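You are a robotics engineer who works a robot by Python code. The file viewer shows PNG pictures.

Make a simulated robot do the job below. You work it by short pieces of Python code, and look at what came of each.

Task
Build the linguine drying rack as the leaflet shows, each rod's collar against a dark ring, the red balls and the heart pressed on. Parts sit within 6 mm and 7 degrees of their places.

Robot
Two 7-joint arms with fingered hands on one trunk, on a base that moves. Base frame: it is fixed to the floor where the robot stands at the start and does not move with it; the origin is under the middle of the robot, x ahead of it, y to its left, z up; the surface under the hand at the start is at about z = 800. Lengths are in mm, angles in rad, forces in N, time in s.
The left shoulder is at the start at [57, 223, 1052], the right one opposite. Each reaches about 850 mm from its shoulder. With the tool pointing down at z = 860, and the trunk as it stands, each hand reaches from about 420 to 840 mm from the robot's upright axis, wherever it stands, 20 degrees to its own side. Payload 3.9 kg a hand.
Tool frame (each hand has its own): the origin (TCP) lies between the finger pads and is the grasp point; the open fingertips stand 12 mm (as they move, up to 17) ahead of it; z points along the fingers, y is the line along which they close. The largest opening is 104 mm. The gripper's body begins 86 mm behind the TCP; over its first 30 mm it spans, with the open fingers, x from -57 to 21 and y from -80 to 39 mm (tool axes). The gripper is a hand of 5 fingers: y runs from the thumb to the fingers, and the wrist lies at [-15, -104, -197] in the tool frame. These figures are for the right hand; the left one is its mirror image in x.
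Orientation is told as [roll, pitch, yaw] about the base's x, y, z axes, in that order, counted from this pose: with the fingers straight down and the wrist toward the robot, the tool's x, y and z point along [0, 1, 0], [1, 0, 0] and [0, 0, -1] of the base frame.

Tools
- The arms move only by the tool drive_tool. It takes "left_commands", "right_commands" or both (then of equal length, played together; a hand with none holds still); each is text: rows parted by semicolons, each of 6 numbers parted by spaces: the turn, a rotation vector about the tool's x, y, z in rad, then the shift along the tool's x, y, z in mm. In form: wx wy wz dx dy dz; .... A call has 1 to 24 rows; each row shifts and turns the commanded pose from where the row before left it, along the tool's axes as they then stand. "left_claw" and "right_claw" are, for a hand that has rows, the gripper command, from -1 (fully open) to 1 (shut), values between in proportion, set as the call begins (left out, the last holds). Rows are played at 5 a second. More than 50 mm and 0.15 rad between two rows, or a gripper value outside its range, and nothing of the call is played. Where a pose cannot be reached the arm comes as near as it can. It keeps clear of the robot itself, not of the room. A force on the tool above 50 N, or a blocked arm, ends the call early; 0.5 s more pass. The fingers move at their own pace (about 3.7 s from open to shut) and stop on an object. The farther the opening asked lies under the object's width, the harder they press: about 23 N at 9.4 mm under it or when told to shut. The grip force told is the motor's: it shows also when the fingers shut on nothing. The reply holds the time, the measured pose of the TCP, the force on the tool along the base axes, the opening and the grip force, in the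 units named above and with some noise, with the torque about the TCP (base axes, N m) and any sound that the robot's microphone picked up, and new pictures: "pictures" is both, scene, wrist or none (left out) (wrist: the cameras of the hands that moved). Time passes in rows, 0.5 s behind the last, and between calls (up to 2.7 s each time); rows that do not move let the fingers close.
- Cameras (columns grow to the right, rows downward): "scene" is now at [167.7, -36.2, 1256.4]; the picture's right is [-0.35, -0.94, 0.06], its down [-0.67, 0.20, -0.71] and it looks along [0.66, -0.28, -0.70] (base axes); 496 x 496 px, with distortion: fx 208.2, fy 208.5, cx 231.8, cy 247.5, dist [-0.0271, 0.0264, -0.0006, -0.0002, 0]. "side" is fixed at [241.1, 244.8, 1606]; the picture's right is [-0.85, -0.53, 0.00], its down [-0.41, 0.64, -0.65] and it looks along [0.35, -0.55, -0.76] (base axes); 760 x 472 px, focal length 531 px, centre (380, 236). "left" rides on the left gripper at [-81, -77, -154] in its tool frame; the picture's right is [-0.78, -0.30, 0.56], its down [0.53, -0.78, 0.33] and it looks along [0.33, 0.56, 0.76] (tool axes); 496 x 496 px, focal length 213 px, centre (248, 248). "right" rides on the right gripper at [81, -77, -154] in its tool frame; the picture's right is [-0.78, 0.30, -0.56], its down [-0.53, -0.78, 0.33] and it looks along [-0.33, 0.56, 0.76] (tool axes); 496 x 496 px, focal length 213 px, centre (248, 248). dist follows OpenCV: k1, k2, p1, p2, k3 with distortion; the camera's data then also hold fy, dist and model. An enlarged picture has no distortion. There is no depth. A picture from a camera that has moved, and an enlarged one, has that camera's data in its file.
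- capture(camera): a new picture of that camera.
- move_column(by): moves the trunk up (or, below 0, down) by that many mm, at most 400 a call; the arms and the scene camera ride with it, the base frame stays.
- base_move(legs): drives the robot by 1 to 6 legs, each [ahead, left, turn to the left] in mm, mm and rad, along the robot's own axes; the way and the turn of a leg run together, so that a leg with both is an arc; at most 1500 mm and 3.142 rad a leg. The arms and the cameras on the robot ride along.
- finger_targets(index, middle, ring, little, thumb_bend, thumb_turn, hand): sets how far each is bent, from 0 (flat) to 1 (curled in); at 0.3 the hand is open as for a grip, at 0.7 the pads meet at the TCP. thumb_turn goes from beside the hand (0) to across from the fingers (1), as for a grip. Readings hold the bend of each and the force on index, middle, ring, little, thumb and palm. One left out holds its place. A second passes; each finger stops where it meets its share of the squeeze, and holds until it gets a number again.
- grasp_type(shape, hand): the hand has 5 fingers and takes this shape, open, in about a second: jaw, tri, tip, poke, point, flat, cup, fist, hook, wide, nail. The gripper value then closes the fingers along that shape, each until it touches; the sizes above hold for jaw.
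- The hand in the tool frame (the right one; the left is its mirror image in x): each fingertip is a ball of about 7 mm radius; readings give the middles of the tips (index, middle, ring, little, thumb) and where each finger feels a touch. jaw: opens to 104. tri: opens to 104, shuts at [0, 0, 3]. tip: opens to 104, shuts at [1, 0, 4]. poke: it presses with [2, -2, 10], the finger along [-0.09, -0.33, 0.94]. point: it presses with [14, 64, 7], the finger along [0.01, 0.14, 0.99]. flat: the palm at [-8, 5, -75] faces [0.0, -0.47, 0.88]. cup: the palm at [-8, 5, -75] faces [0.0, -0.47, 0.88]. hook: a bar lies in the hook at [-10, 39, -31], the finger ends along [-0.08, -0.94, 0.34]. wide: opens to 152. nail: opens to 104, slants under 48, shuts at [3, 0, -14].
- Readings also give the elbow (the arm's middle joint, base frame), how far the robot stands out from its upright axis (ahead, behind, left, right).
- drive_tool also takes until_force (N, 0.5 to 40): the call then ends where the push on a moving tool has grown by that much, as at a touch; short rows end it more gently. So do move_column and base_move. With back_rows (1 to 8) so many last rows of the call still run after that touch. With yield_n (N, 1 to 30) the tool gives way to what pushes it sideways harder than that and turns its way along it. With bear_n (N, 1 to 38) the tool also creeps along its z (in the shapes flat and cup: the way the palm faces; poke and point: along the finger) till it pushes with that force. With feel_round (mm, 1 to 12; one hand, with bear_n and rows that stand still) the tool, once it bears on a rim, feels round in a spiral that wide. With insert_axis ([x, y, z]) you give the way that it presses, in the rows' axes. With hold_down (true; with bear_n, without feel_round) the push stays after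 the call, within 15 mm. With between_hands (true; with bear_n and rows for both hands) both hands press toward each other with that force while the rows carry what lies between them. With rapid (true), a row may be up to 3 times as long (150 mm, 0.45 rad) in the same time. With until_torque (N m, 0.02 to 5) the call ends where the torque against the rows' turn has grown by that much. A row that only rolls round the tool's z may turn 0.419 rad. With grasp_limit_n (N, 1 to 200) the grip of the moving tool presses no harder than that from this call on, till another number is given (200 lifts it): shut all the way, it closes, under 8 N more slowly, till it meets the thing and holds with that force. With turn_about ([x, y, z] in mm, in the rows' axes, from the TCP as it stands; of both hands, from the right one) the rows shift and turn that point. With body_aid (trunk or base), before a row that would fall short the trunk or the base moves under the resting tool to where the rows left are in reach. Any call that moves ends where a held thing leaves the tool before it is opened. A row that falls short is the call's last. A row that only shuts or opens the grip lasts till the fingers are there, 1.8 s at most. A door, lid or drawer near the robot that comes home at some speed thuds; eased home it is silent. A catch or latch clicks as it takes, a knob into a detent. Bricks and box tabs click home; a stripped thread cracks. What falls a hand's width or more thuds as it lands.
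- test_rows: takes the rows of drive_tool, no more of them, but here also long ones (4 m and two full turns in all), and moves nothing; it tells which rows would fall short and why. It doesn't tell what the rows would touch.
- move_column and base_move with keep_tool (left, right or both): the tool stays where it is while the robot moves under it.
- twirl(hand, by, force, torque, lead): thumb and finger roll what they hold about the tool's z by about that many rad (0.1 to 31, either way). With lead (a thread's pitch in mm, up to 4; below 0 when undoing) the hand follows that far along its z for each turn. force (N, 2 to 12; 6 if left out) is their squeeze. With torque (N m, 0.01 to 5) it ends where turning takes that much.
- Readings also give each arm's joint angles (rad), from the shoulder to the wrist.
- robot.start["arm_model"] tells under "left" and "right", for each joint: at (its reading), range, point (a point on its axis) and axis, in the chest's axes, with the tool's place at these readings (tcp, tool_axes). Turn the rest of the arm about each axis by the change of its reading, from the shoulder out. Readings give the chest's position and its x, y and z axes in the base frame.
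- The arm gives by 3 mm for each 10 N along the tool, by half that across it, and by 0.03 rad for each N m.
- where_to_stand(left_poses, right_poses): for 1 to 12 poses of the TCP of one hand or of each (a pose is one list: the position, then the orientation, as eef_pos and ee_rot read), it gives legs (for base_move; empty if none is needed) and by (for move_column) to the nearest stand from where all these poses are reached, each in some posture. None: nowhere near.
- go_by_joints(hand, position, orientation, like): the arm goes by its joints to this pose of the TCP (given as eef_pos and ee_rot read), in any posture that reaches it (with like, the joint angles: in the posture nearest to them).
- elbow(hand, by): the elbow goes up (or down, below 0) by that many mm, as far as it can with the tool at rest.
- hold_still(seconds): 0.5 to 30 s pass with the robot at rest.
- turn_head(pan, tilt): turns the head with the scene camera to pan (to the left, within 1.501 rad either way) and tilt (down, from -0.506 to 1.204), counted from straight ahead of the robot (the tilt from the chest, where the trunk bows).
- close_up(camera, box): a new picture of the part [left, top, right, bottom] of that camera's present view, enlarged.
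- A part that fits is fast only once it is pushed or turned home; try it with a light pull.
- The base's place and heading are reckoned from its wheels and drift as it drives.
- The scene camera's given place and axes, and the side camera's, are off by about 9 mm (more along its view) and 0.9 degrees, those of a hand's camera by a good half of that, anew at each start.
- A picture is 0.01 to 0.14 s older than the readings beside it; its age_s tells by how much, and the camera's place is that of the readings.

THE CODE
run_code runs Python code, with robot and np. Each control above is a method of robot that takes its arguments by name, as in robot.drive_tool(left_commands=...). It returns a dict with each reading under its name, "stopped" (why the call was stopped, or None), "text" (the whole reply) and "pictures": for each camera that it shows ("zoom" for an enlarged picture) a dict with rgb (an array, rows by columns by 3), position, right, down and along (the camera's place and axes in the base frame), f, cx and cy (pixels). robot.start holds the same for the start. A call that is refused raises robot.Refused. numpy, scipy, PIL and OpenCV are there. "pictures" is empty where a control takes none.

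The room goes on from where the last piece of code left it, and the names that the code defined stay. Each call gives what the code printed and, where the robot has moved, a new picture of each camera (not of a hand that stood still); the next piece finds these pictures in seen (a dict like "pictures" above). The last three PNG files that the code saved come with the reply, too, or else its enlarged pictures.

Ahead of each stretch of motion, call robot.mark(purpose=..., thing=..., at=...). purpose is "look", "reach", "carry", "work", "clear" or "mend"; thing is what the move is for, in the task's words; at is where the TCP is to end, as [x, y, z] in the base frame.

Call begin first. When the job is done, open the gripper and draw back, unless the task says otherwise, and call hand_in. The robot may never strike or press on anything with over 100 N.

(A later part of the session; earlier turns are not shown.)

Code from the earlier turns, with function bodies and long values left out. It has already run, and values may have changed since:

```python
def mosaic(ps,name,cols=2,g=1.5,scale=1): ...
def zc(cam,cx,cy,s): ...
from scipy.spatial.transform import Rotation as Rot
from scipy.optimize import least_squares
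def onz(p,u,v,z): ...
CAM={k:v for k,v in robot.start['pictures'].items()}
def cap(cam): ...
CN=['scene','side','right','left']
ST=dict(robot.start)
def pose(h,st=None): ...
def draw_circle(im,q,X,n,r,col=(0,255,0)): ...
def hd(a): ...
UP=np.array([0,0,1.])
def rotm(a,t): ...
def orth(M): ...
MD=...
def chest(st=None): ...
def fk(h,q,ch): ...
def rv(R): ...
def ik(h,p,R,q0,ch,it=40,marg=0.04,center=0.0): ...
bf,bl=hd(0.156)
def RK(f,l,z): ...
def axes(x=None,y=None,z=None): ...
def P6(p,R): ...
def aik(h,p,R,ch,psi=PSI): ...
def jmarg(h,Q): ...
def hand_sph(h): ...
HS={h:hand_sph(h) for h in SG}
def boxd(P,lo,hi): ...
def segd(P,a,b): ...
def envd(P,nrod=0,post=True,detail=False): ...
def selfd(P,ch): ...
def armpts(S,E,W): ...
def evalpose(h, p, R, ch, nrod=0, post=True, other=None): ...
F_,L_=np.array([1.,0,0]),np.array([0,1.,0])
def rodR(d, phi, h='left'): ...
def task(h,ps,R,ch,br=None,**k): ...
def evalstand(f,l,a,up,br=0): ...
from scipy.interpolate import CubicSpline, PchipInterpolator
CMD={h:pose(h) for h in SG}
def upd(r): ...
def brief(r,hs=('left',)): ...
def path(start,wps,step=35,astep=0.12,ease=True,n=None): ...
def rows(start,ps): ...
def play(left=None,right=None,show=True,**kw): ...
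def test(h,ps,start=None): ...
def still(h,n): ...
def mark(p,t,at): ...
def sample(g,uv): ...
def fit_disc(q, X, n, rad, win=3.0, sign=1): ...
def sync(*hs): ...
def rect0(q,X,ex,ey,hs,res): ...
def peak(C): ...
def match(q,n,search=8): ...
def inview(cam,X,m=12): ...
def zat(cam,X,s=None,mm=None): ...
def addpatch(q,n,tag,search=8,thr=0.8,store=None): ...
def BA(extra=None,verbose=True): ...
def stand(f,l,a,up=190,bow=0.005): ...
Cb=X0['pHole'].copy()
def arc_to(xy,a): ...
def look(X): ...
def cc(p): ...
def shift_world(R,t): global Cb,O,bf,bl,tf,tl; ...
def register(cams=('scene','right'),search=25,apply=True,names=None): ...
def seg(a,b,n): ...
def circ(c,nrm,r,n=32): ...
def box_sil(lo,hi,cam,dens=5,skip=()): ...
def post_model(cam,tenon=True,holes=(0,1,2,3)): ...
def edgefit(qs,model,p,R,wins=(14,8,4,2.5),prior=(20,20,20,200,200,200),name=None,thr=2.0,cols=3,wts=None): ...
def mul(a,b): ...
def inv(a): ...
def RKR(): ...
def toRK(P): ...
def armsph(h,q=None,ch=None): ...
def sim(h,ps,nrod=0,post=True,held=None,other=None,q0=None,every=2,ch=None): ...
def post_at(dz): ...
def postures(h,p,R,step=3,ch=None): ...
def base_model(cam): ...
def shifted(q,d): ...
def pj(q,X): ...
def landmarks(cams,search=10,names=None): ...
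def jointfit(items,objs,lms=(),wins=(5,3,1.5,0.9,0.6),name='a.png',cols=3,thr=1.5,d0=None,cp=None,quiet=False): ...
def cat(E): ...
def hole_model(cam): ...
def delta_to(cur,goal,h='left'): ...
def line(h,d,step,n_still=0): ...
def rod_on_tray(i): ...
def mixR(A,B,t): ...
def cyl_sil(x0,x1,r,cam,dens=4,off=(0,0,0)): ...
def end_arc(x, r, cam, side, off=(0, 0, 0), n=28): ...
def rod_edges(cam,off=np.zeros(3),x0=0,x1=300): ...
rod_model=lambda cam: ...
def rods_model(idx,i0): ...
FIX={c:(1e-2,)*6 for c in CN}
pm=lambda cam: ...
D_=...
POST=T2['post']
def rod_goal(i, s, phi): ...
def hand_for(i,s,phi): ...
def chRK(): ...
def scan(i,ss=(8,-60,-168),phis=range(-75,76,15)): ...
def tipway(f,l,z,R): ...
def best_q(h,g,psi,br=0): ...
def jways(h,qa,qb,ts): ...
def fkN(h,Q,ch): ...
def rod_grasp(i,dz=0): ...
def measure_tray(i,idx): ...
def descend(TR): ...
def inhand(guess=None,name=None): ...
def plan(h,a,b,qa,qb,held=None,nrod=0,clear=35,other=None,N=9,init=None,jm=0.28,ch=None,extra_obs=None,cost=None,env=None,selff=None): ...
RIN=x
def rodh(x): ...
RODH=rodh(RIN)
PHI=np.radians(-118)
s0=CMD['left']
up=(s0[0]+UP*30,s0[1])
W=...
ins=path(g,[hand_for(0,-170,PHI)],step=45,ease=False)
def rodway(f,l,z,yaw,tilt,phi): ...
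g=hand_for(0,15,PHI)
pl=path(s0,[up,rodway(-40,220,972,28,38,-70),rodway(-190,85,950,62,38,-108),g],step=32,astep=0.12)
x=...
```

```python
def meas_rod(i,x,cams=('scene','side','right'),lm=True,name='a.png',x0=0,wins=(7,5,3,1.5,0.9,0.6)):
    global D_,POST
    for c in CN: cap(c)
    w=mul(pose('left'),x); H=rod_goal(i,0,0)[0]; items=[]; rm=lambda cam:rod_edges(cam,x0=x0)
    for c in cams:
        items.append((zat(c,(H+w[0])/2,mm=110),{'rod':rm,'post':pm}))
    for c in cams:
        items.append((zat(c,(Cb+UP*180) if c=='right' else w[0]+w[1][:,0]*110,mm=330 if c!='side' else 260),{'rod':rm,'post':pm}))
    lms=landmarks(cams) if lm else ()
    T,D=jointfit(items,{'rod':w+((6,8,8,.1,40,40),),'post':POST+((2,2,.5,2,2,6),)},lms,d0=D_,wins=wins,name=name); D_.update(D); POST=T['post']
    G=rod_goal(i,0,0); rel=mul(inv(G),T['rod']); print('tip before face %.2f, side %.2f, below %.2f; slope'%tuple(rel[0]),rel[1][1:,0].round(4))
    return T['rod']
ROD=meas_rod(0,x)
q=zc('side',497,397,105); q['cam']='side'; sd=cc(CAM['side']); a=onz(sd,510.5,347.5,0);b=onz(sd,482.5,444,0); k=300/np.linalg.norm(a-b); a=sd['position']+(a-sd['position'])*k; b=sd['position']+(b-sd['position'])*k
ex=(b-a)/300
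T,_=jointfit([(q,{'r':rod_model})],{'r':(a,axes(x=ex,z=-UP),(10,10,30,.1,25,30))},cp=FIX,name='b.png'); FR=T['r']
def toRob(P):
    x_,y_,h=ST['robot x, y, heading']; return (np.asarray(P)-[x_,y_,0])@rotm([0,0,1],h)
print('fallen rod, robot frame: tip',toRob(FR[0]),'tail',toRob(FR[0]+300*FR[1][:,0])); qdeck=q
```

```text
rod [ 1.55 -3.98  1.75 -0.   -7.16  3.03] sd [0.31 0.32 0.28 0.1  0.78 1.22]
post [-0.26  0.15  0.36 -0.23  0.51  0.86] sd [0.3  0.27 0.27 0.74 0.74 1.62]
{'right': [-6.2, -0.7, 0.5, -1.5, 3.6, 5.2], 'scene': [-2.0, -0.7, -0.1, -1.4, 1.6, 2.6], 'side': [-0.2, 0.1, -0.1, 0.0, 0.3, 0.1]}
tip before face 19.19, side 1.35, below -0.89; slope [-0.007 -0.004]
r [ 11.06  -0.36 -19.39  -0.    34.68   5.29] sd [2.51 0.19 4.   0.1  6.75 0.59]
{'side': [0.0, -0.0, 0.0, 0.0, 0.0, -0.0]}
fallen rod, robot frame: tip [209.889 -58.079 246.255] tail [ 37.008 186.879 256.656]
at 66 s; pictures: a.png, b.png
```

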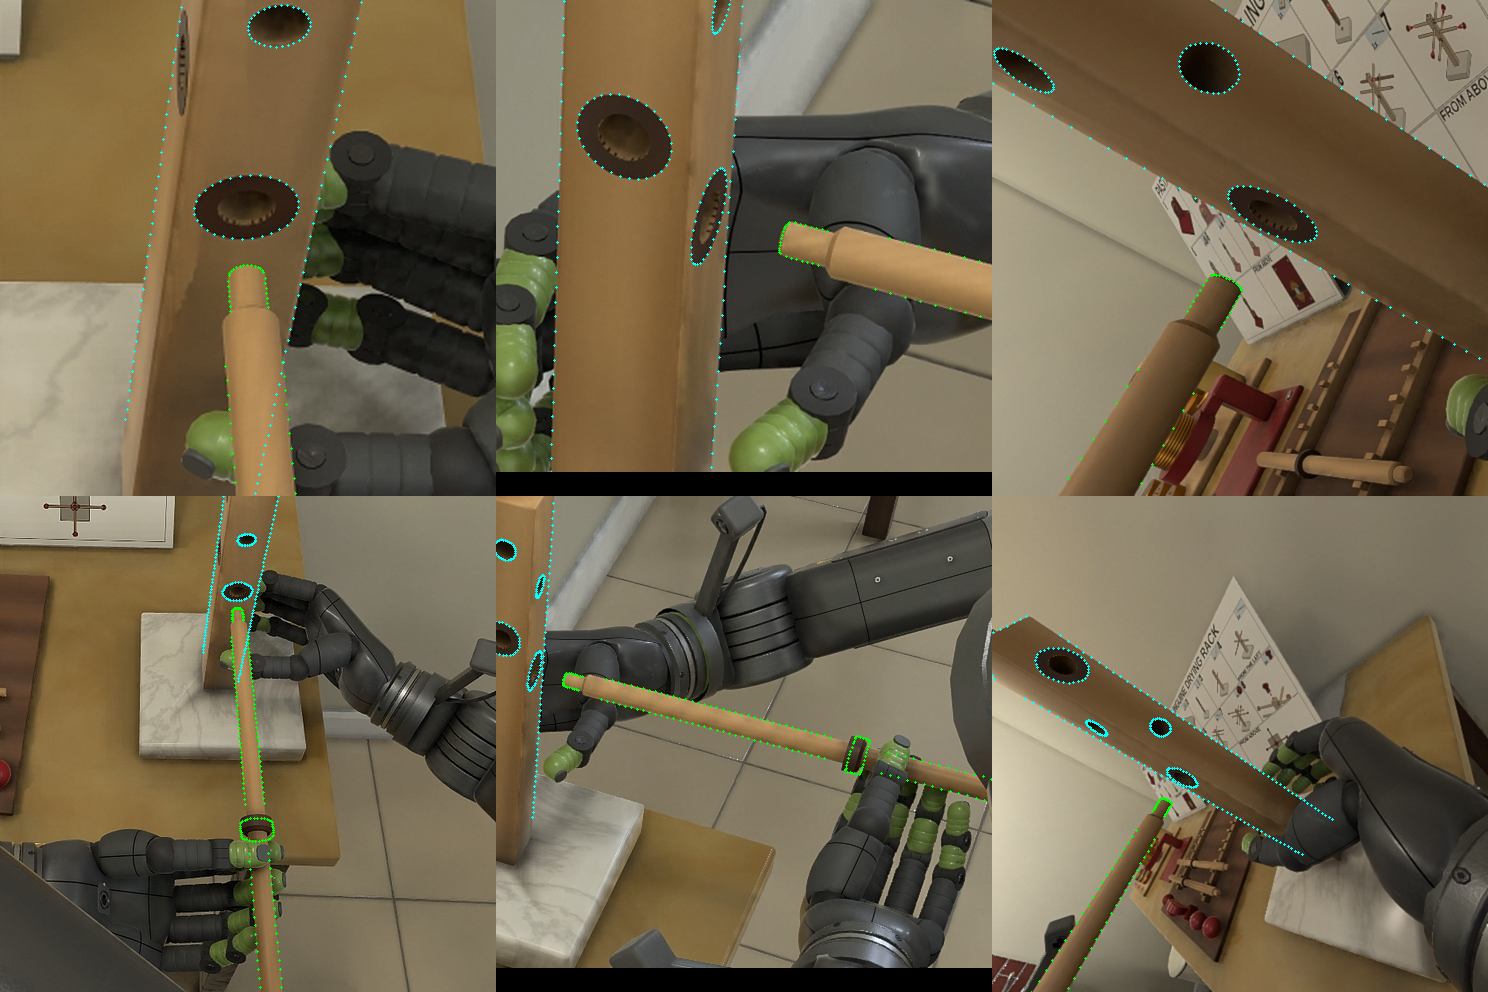

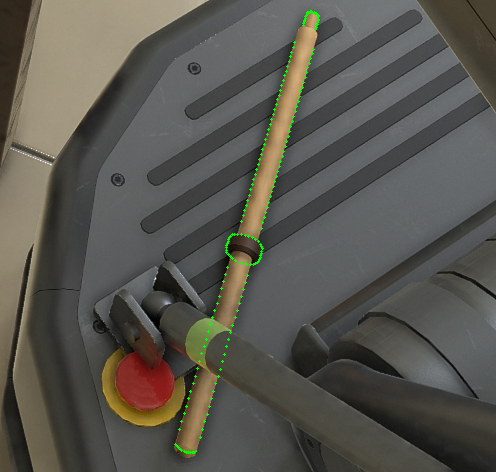

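```python
def align_rod(i,ROD,s,h='left',dz=0):
    G=rod_goal(i,s,0); a=ROD[1][:,0]; b=G[1][:,0]; Rr=Rot.from_rotvec(np.cross(a,b)).as_matrix()
    return delta_to(ROD,(G[0]+UP*dz,Rr@ROD[1]),h),-b
g1,dirn=align_rod(0,ROD,6)
mark('work','rod 1',g1[0]+dirn*174)
ps=path(CMD['left'],[g1],step=7,ease=False)+path(g1,[(g1[0]+dirn*12,g1[1])],step=4,ease=False)
r=play(left=ps,right=still('right',1),right_claw=1.0,until_force=5)
print(r.get('right_touch'))
x=inhand(x); ROD=meas_rod(0,x,x0=7)
```

```text
t 67.7 stopped: None {'left_touch': [[-6.4, 6.4, 2.5], [10.6, 5.0, 1.8], [27.5, 4.1, -0.1], None, [-0.5, -5.3, 1.2]], 'right_touch': [[5.7, 14.0, 4.4], [-11.2, 15.2, 3.7], [-27.9, 15.0, -0.1], [-42.9, 14.6, -12.0], [-0.2, -16.6, 3.2]], "left joints allow a turn about the tool's z of": [0.698, -2.443], "right joints allow a turn about the tool's z of": [0.698, -0.349]}
  left pos [ 414.3 -476.5  978.8] rpy [-2.967  1.076 -1.221] err [-2.7  0.6 -0.1] [ 0.004 -0.003  0.003] F [0.2, -0.1, -0.2] T [0.02, 0.0, 0.01] w 7.0 gf 9.0 ff [5.3, 1.7, 0.9, 0.1, 7.6, 0.0]
    q [-0.812, 0.262, 0.005, 2.328, 1.599, -0.733, 1.552] elbow [111.9, -85.6, 1020.7] chest [135.7, -440.8, 1251.0]
  right pos [ 613.1 -446.3  907.6] rpy [ 1.569 -0.008  0.163] err [-1.   0.9 -1.7] [ 0.001 -0.007  0.001] F [1.8, 0.6, 0.4] T [0.08, -0.2, -0.02] w 23.7 gf 22.8 ff [12.6, 6.1, 3.1, 2.1, 21.7, 0.0]
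    q [0.831, 0.052, -1.478, 0.859, -0.098, 0.749, 2.466] elbow [294.3, -766.8, 1030.2] chest [135.7, -440.8, 1251.0]
[[5.7, 14.0, 4.4], [-11.2, 15.2, 3.7], [-27.9, 15.0, -0.1], [-42.9, 14.6, -12.0], [-0.2, -16.6, 3.2]]
rod at grip [0.93 1.52 1.08] tip [-192.4    17.34   -2.27] touch [[-6.4, 6.4, 2.5], [10.6, 5.0, 1.8], [27.5, 4.1, -0.1], None, [-0.5, -5.3, 1.2]] 
   tips [[-6.1, 9.5, 4.6], [10.8, 9.4, 3.9], [26.9, 9.3, 0.0], [43.6, 7.5, -13.0], [-1.8, -10.6, 3.2]]
rod [-1.36 -2.66  2.08 -0.    4.21 -4.95] sd [0.32 0.31 0.25 0.1  0.74 1.19]
post [-0.01  0.03  0.12 -0.51 -0.08  0.81] sd [0.29 0.26 0.26 0.7  0.71 1.59]
{'right': [-6.8, -0.9, -0.6, -0.5, 3.7, 6.2], 'scene': [-2.3, -0.8, -0.2, -1.4, 1.8, 2.6], 'side': [-0.2, 0.1, -0.2, 0.1, 0.3, 0.2]}
tip before face -8.71, side 0.81, below -1.53; slope [-0.005  0.004]
at 68 s; pictures: scene, right, left, side, a.png
```

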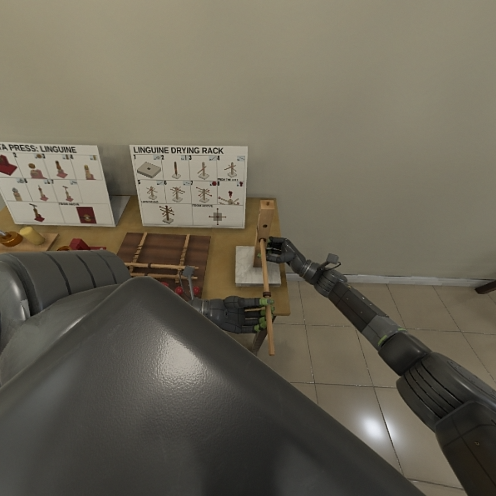

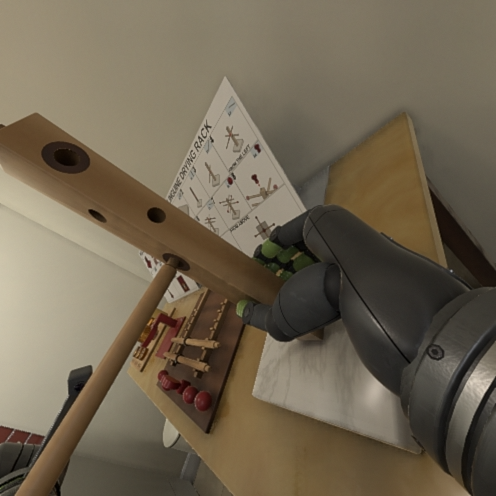

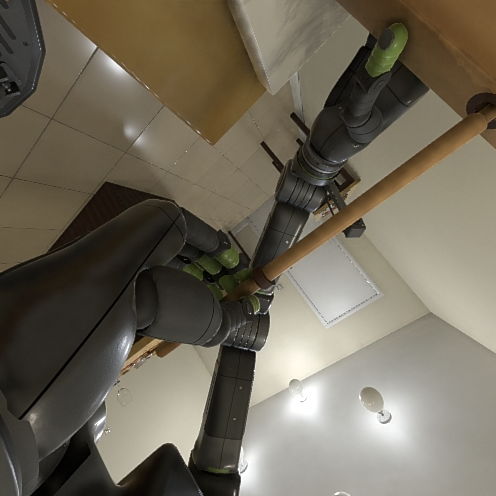

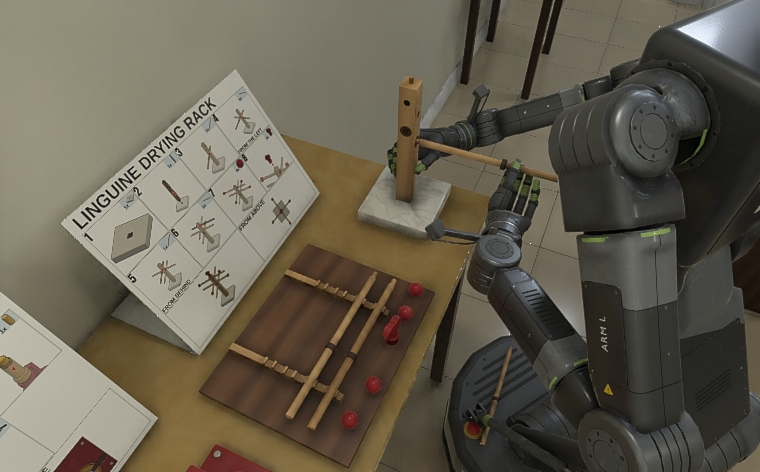

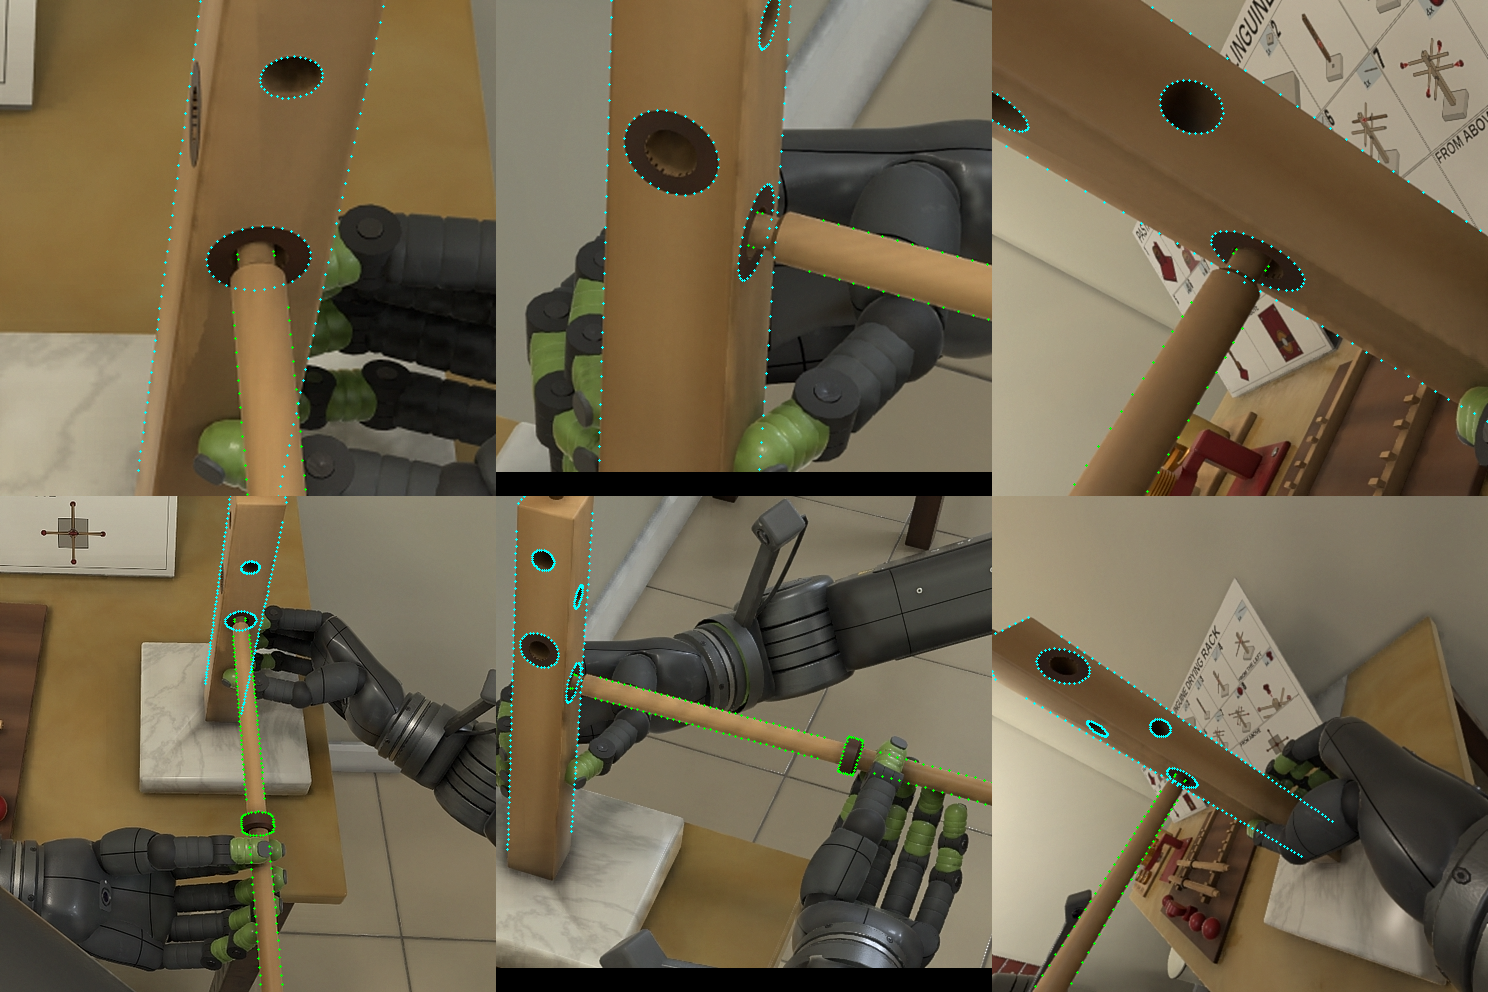

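```python
def centre(i,ROD,at=0,k=1.0):
    G=rod_goal(i,0,0); e=ROD[0]+ROD[1][:,0]*at-G[0]; e-=G[1][:,0]*(e@G[1][:,0]); return -k*e
c0=CMD['left']; g1=(c0[0]+centre(0,ROD,12,0.85),c0[1])
ps=[g1]+path(g1,[(g1[0]+dirn*10,g1[1])],step=2.5,ease=False); ps+=path(ps[-1],[(g1[0]+dirn*60,g1[1])],step=5,ease=False)
r=play(left=ps,until_force=5); print(r['right_force'])
```

```text
t 72.1 stopped: None {'left_touch': [[-6.4, 6.0, 1.9], [11.2, 4.7, 1.3], [27.6, 3.9, -0.3], None, [-0.5, -5.2, 1.0]], 'right_touch': [[6.8, 14.8, 4.6], [-11.8, 14.7, 4.2], [-27.2, 15.4, -0.3], [-43.3, 15.1, -12.1], [0.0, -16.7, 2.8]], "left joints allow a turn about the tool's z of": [0.873, -2.269]}
  left pos [ 474.8 -468.6  977.1] rpy [-2.965  1.076 -1.22 ] err [-1.5 -0.5 -0.3] [ 0.005 -0.003  0.002] F [0.0, -0.5, -0.2] T [0.01, 0.01, 0.0] w 7.0 gf 9.6 ff [5.1, 1.7, 1.0, 0.0, 7.8, 0.0]
    q [-0.648, 0.34, 0.07, 2.236, 1.653, -0.77, 1.653] elbow [165.9, -85.7, 993.5] chest [135.8, -441.6, 1251.1]
[2.4, 0.1, 0.4]
at 72 s; pictures: scene, left, side
```

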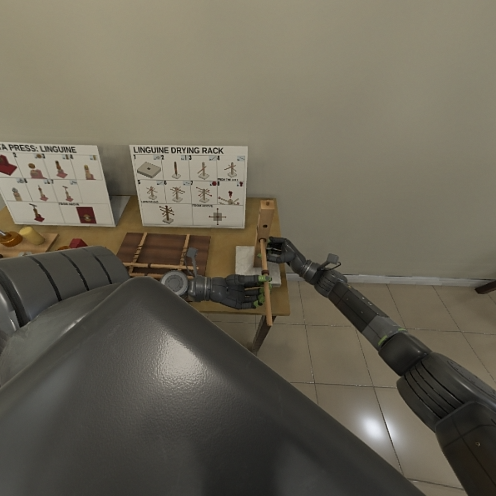

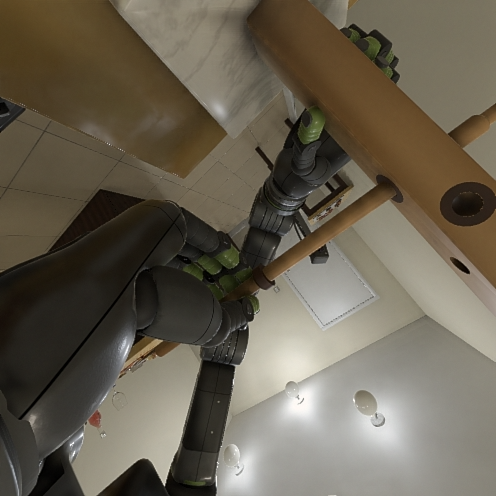

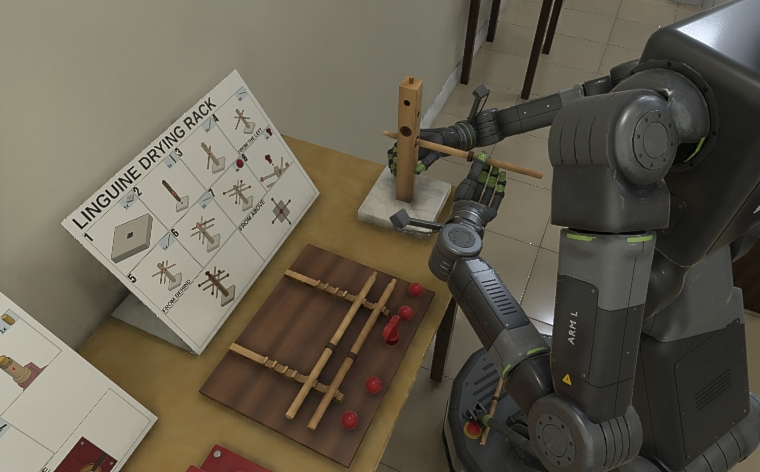

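```python
r=play(left=line('left',dirn*93,5),until_force=5)
if not r['stopped']:
    r=play(left=line('left',dirn*9,1.0,2),until_force=9); print(r['right_force'])
for c in CN: cap(c)
H=rod_goal(0,0,0)[0]; mosaic([zat('right',H,mm=90),zat('left',H,mm=90)],'a.png',g=1.4)
```

```text
t 76.3 stopped: None {'left_touch': [[-6.9, 4.7, 2.4], [11.6, 4.4, 2.2], [27.3, 4.3, -0.7], None, [-0.7, -5.5, 1.5]], 'right_touch': [[5.4, 14.6, 3.7], [-10.4, 14.4, 4.1], [-26.6, 15.0, 0.4], [-42.9, 15.5, -11.9], [-0.4, -16.8, 3.6]], "left joints allow a turn about the tool's z of": [1.047, -2.094]}
  left pos [ 564.7 -452.6  975.3] rpy [-2.965  1.076 -1.22 ] err [-3.4  0.6 -1.7] [ 0.005 -0.003  0.002] F [0.4, 0.4, 1.4] T [0.01, -0.01, -0.01] w 5.7 gf 9.1 ff [4.7, 1.3, 1.0, 0.1, 7.4, 0.0]
    q [-0.405, 0.445, 0.127, 2.04, 1.756, -0.846, 1.719] elbow [242.0, -89.3, 973.3] chest [136.2, -441.6, 1251.2]
t 79.2 stopped: None {'left_mean force': [-3.66, -0.91, 3.11], 'left_touch': [[-5.8, 5.5, 3.1], [11.1, 3.8, 3.1], [26.5, 3.5, -0.1], None, [1.0, -7.2, 2.1]], 'right_mean force': [2.39, 0.79, 0.38], 'right_touch': [[6.0, 15.3, 3.7], [-11.0, 15.4, 3.8], [-27.9, 15.0, 0.9], [-42.7, 14.9, -11.8], [0.4, -17.1, 3.1]], "left joints allow a turn about the tool's z of": [1.047, -2.094]}
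  left pos [ 573.7 -451.6  975.5] rpy [-2.967  1.076 -1.223] err [-3.3  0.2 -1.5] [ 0.004 -0.003  0.001] F [-3.5, -1.0, 3.0] T [0.01, -0.03, -0.03] w 5.1 gf 9.0 ff [4.8, 0.7, 0.9, 0.1, 8.3, 0.0]
    q [-0.379, 0.452, 0.129, 2.012, 1.768, -0.857, 1.717] elbow [254.1, -88.9, 974.5] chest [135.5, -441.8, 1251.1]
[2.5, 1.6, 0.5]
at 79 s; pictures: scene, left, side, a.png
```

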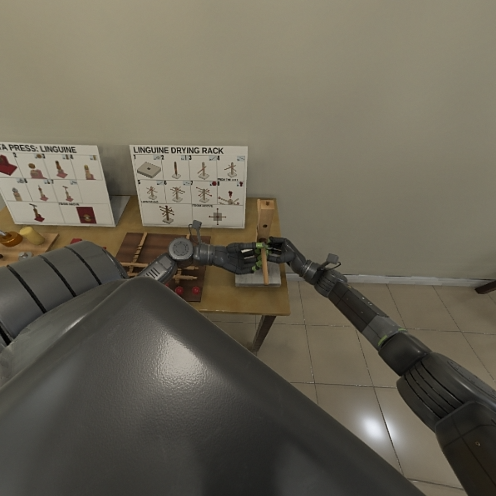

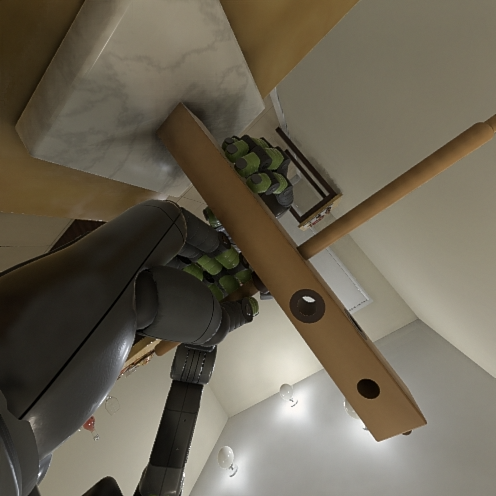

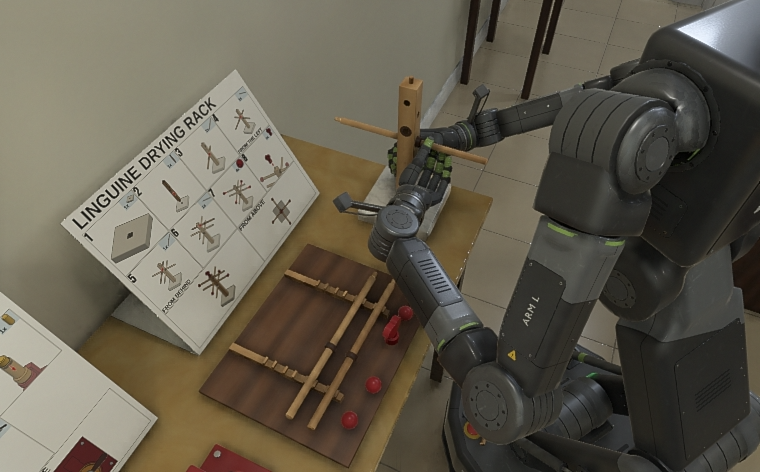

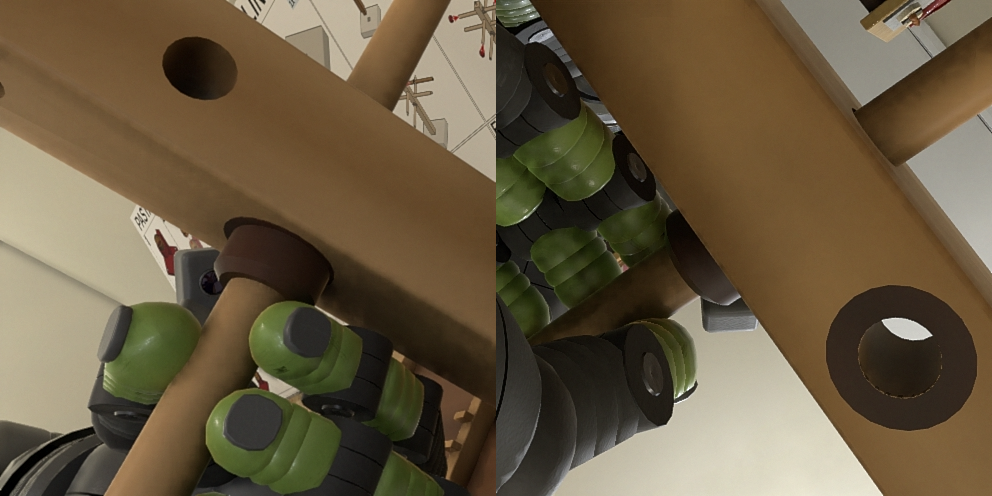

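```python
r=play(left=line('left',dirn*5+UP*1.5,0.8,2),until_force=8,grasp_limit_n=13); print(r['right_force'])
for c in CN: cap(c)
mosaic([zat('right',H,mm=90),zat('left',Cb-UP*20,mm=220)],'a.png',g=1.4)
```

```text
t 81.2 stopped: None {'left_mean force': [-6.3, -4.47, 4.43], 'left_touch': [[-7.7, 6.0, 0.2], [10.6, 3.8, -1.0], [26.1, 3.4, -2.4], None, [-0.4, -5.7, -1.5]], 'right_mean force': [3.48, 1.72, 0.08], 'right_touch': [[6.4, 15.2, 4.9], [-11.9, 14.8, 4.2], [-28.6, 14.8, 0.2], [-43.2, 15.0, -11.8], [0.2, -17.6, 3.3]], "left joints allow a turn about the tool's z of": [1.047, -2.094]}
  left pos [ 577.1 -453.1  977.9] rpy [-2.964  1.072 -1.227] err [-4.8 -2.1 -0.6] [ 0.001 -0.005 -0.006] F [-6.9, -4.6, 3.9] T [-0.04, 0.04, 0.03] w 5.2 gf 13.1 ff [8.1, 0.6, 1.2, 0.0, 9.8, 0.0]
    q [-0.365, 0.457, 0.127, 2.007, 1.77, -0.86, 1.726] elbow [256.4, -90.5, 971.9] chest [136.1, -441.6, 1251.8]
[4.4, 1.3, 0.0]
at 81 s; pictures: scene, left, side, a.png
```

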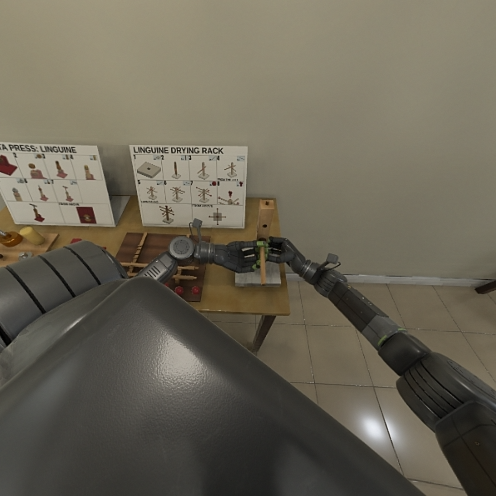

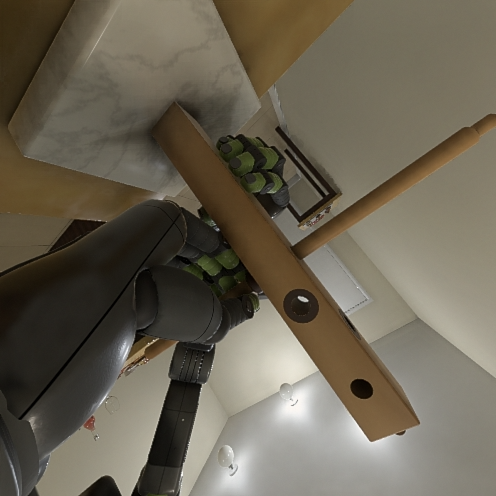

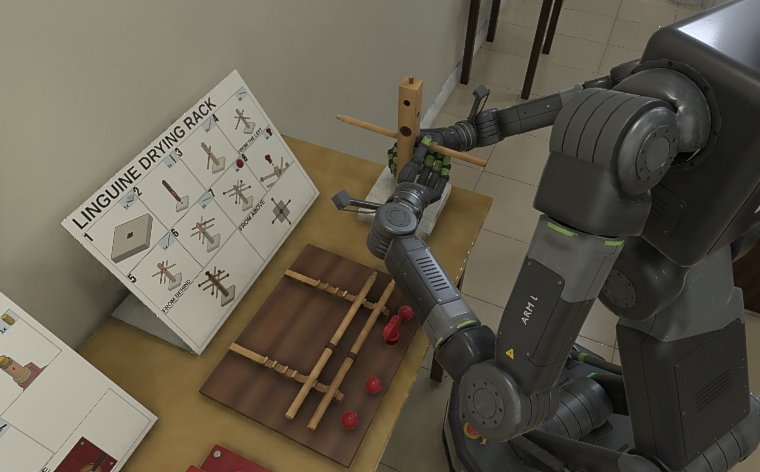

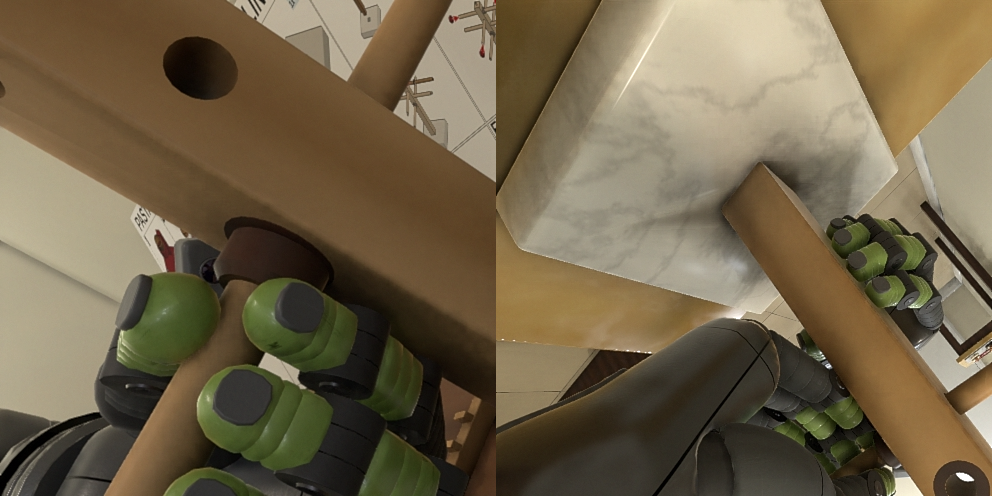

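```python
def seated(i,cams=('side','right','left','scene'),name='b.png',quiet=True):
    global POST
    for c in CN: cap(c)
    w=rod_goal(i,-168,0); H=rod_goal(i,0,0)[0]; items=[]
    def rm(cam):
        P,T=rod_edges(cam); k=(P[:,0]<128)|(P[:,0]>168.5); return P[k],T[k]
    for c in cams:
        for X,mm in ((H,110),(w[0]+w[1][:,0]*40,130)):
            if inview(c,X): items.append((zat(c,X,mm=mm),{'rod':rm,'post':pm}))
    T,D=jointfit(items,{'rod':w+((6,4,4,.1,20,20),),'post':POST+((2,2,.5,4,4,6),)},d0=D_,wins=(5,3,1.5,0.9,0.6),name=name,cols=4,quiet=quiet)
    keep=POST; POST=T['post']; rel=mul(inv(rod_goal(i,-168,0)),T['rod']); print('rod',i+1,'gap',(rel[0]+rel[1][:,0]*168-[168,0,0]).round(2),'slope',rel[1][1:,0].round(4),'post',toRK(POST[0]),rv(RKR().T@POST[1])); POST=keep
seated(0)
r=play(left=line('left',dirn*5,0.8,2),until_force=7,grasp_limit_n=9); print(r['right_force'])
for c in CN: cap(c)
mosaic([zat('right',H,mm=90),zat('left',Cb-UP*20,mm=220)],'a.png',g=1.4)
```

```text
rod 1 gap [1.04 0.51 0.66] slope [0.034 0.032] post [  0.062  -0.023 829.969] [-0.003  0.005  0.004]
t 83.2 stopped: None {'left_mean force': [-10.86, -4.59, 4.03], 'left_touch': [[-7.9, 5.5, -0.9], [10.4, 3.3, -0.8], [27.3, 3.8, -3.1], None, [-0.6, -7.1, -0.5]], 'right_mean force': [5.18, 1.85, 0.28], 'right_touch': [[7.0, 15.4, 3.5], [-10.7, 15.1, 4.1], [-27.4, 15.0, 0.3], [-43.1, 15.6, -12.6], [0.1, -16.9, 2.8]], "left joints allow a turn about the tool's z of": [1.047, -2.094]}
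  left pos [ 580.5 -452.8  978. ] rpy [-2.972  1.074 -1.233] err [-6.3 -2.6 -0.5] [ 0.002 -0.001 -0.005] F [-10.7, -5.4, 4.4] T [0.0, 0.06, 0.04] w 5.3 gf 8.9 ff [9.1, 0.7, 0.8, 0.1, 7.9, 0.0]
    q [-0.354, 0.461, 0.124, 1.997, 1.772, -0.864, 1.73] elbow [258.7, -91.3, 970.0] chest [134.8, -442.7, 1251.0]
[5.1, 2.1, -0.5]
at 83 s; pictures: scene, side, b.png, a.png
```

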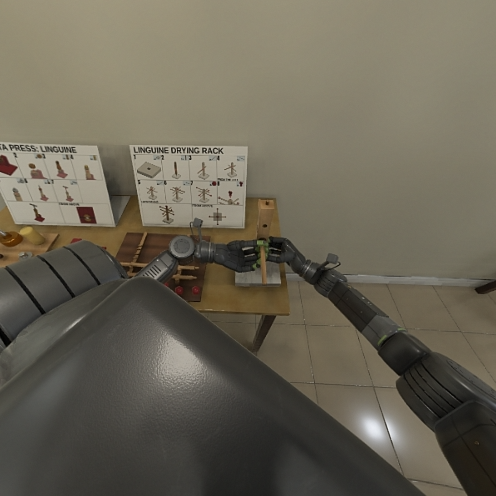

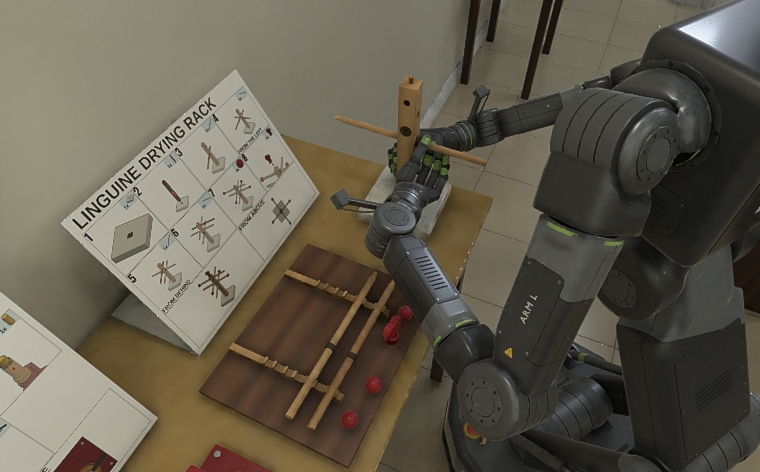

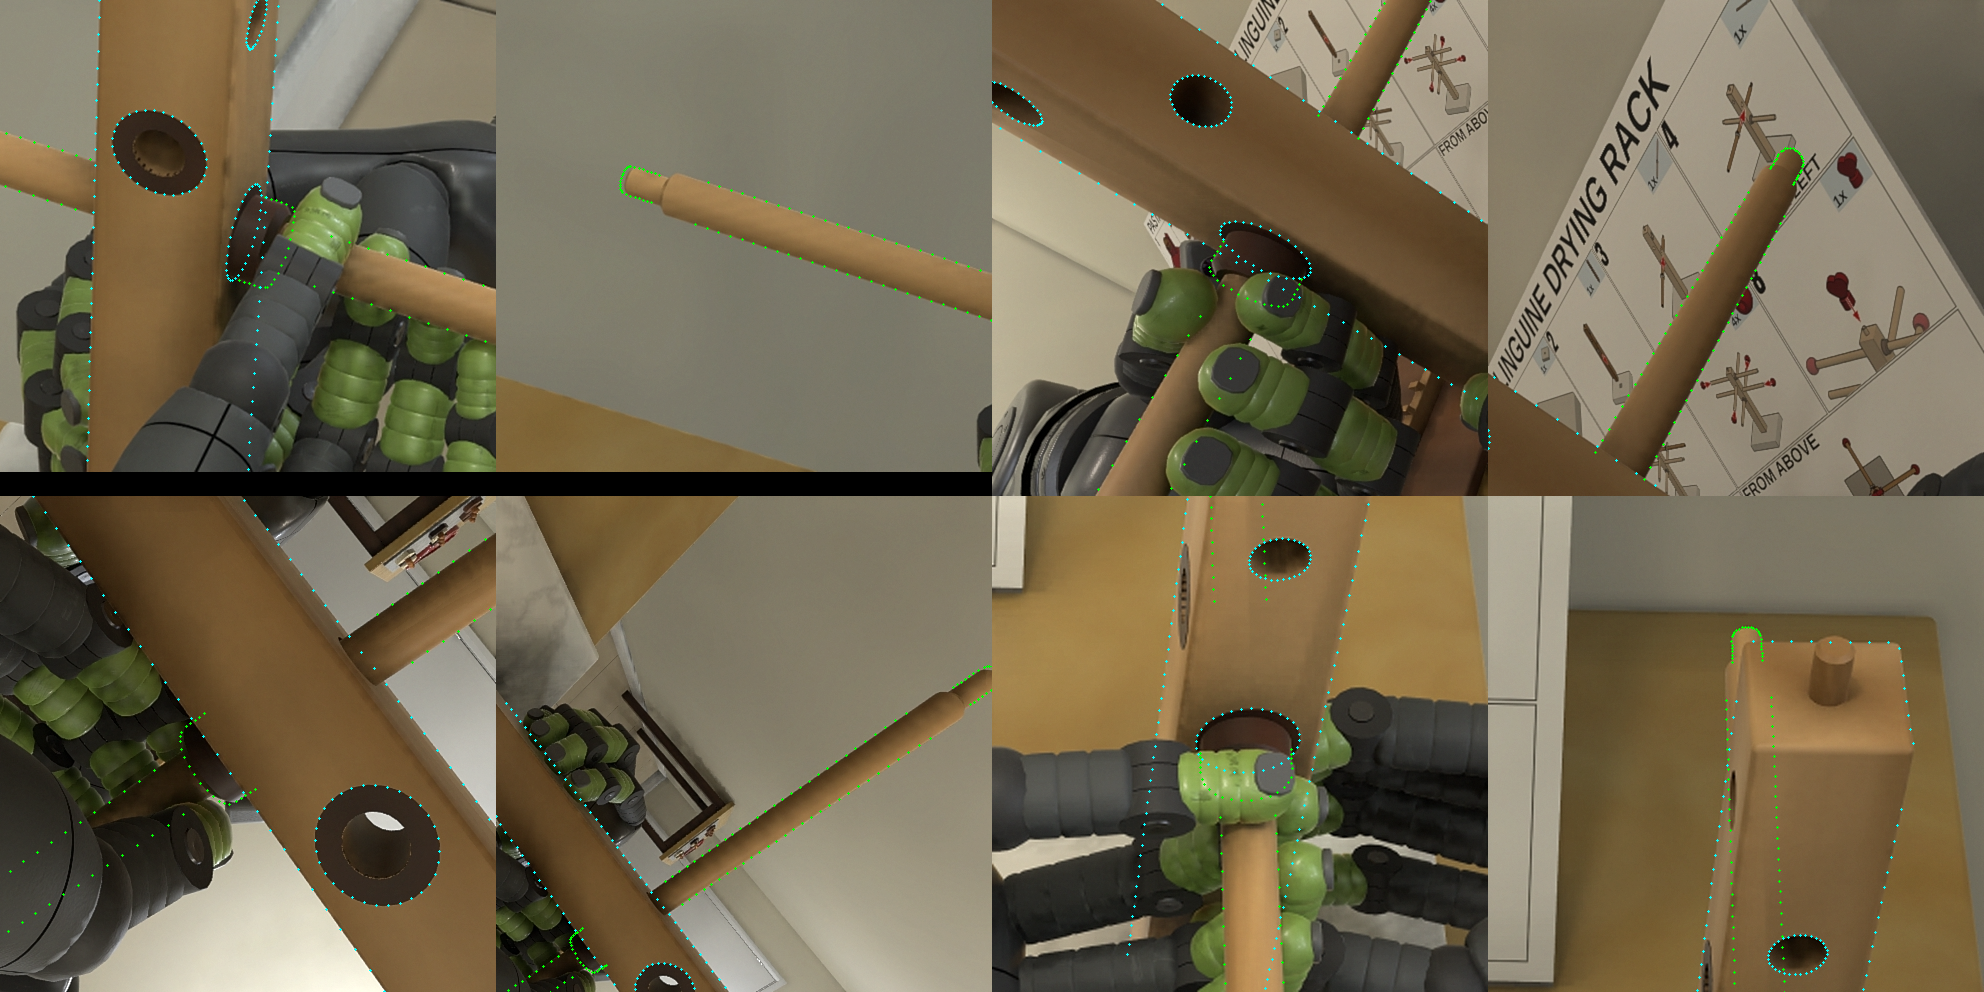

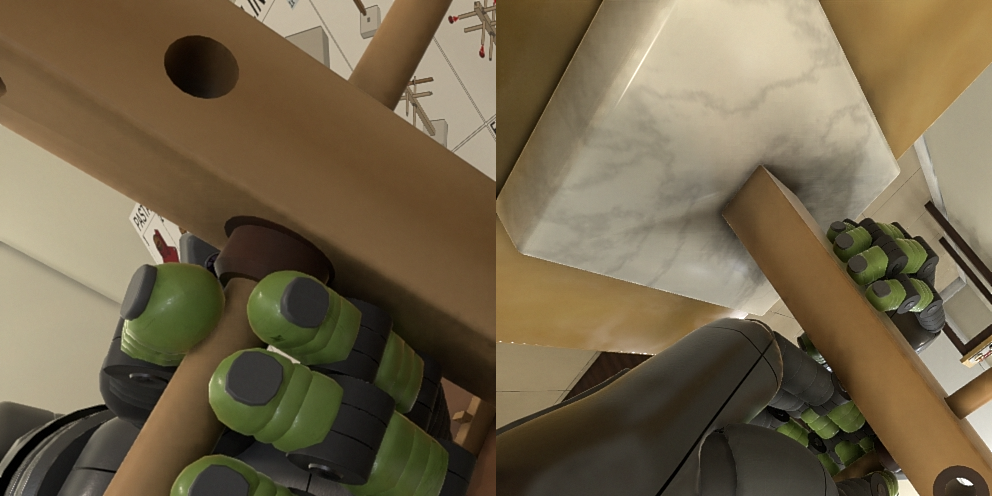

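```python
r=play(left=line('left',-bl*1.2+UP*2.6,0.7,3),until_force=8,grasp_limit_n=5); print(r['right_force'])
seated(0)
```

```text
t 85.0 stopped: None {'left_mean force': [-10.2, -3.19, -0.07], 'left_touch': [[-9.1, 8.9, -0.1], [10.3, 3.9, -1.5], None, None, [0.1, -5.1, -1.4]], 'right_mean force': [4.29, 1.59, -0.01], 'right_touch': [[6.8, 14.9, 4.4], [-10.3, 15.7, 3.9], [-27.3, 14.9, 0.0], [-42.6, 15.4, -12.4], [-0.2, -17.0, 2.9]], "left joints allow a turn about the tool's z of": [1.047, -2.094]}
  left pos [ 580.4 -452.8  978.8] rpy [-2.982  1.078 -1.243] err [-6.6 -1.5 -2.3] [ 0.004  0.005 -0.006] F [-10.2, -3.1, -1.1] T [-0.04, 0.23, 0.05] w 6.7 gf 4.9 ff [10.4, 0.5, 0.0, 0.0, 3.7, 0.1]
    q [-0.356, 0.466, 0.122, 2.004, 1.765, -0.86, 1.747] elbow [259.0, -88.9, 971.0] chest [135.3, -442.4, 1251.0]
[3.6, 1.7, 0.5]
rod 1 gap [0.75 0.43 0.6 ] slope [0.005 0.01 ] post [  0.215  -0.337 830.004] [-0.002  0.006  0.003]
at 85 s; pictures: scene, side, b.png
```

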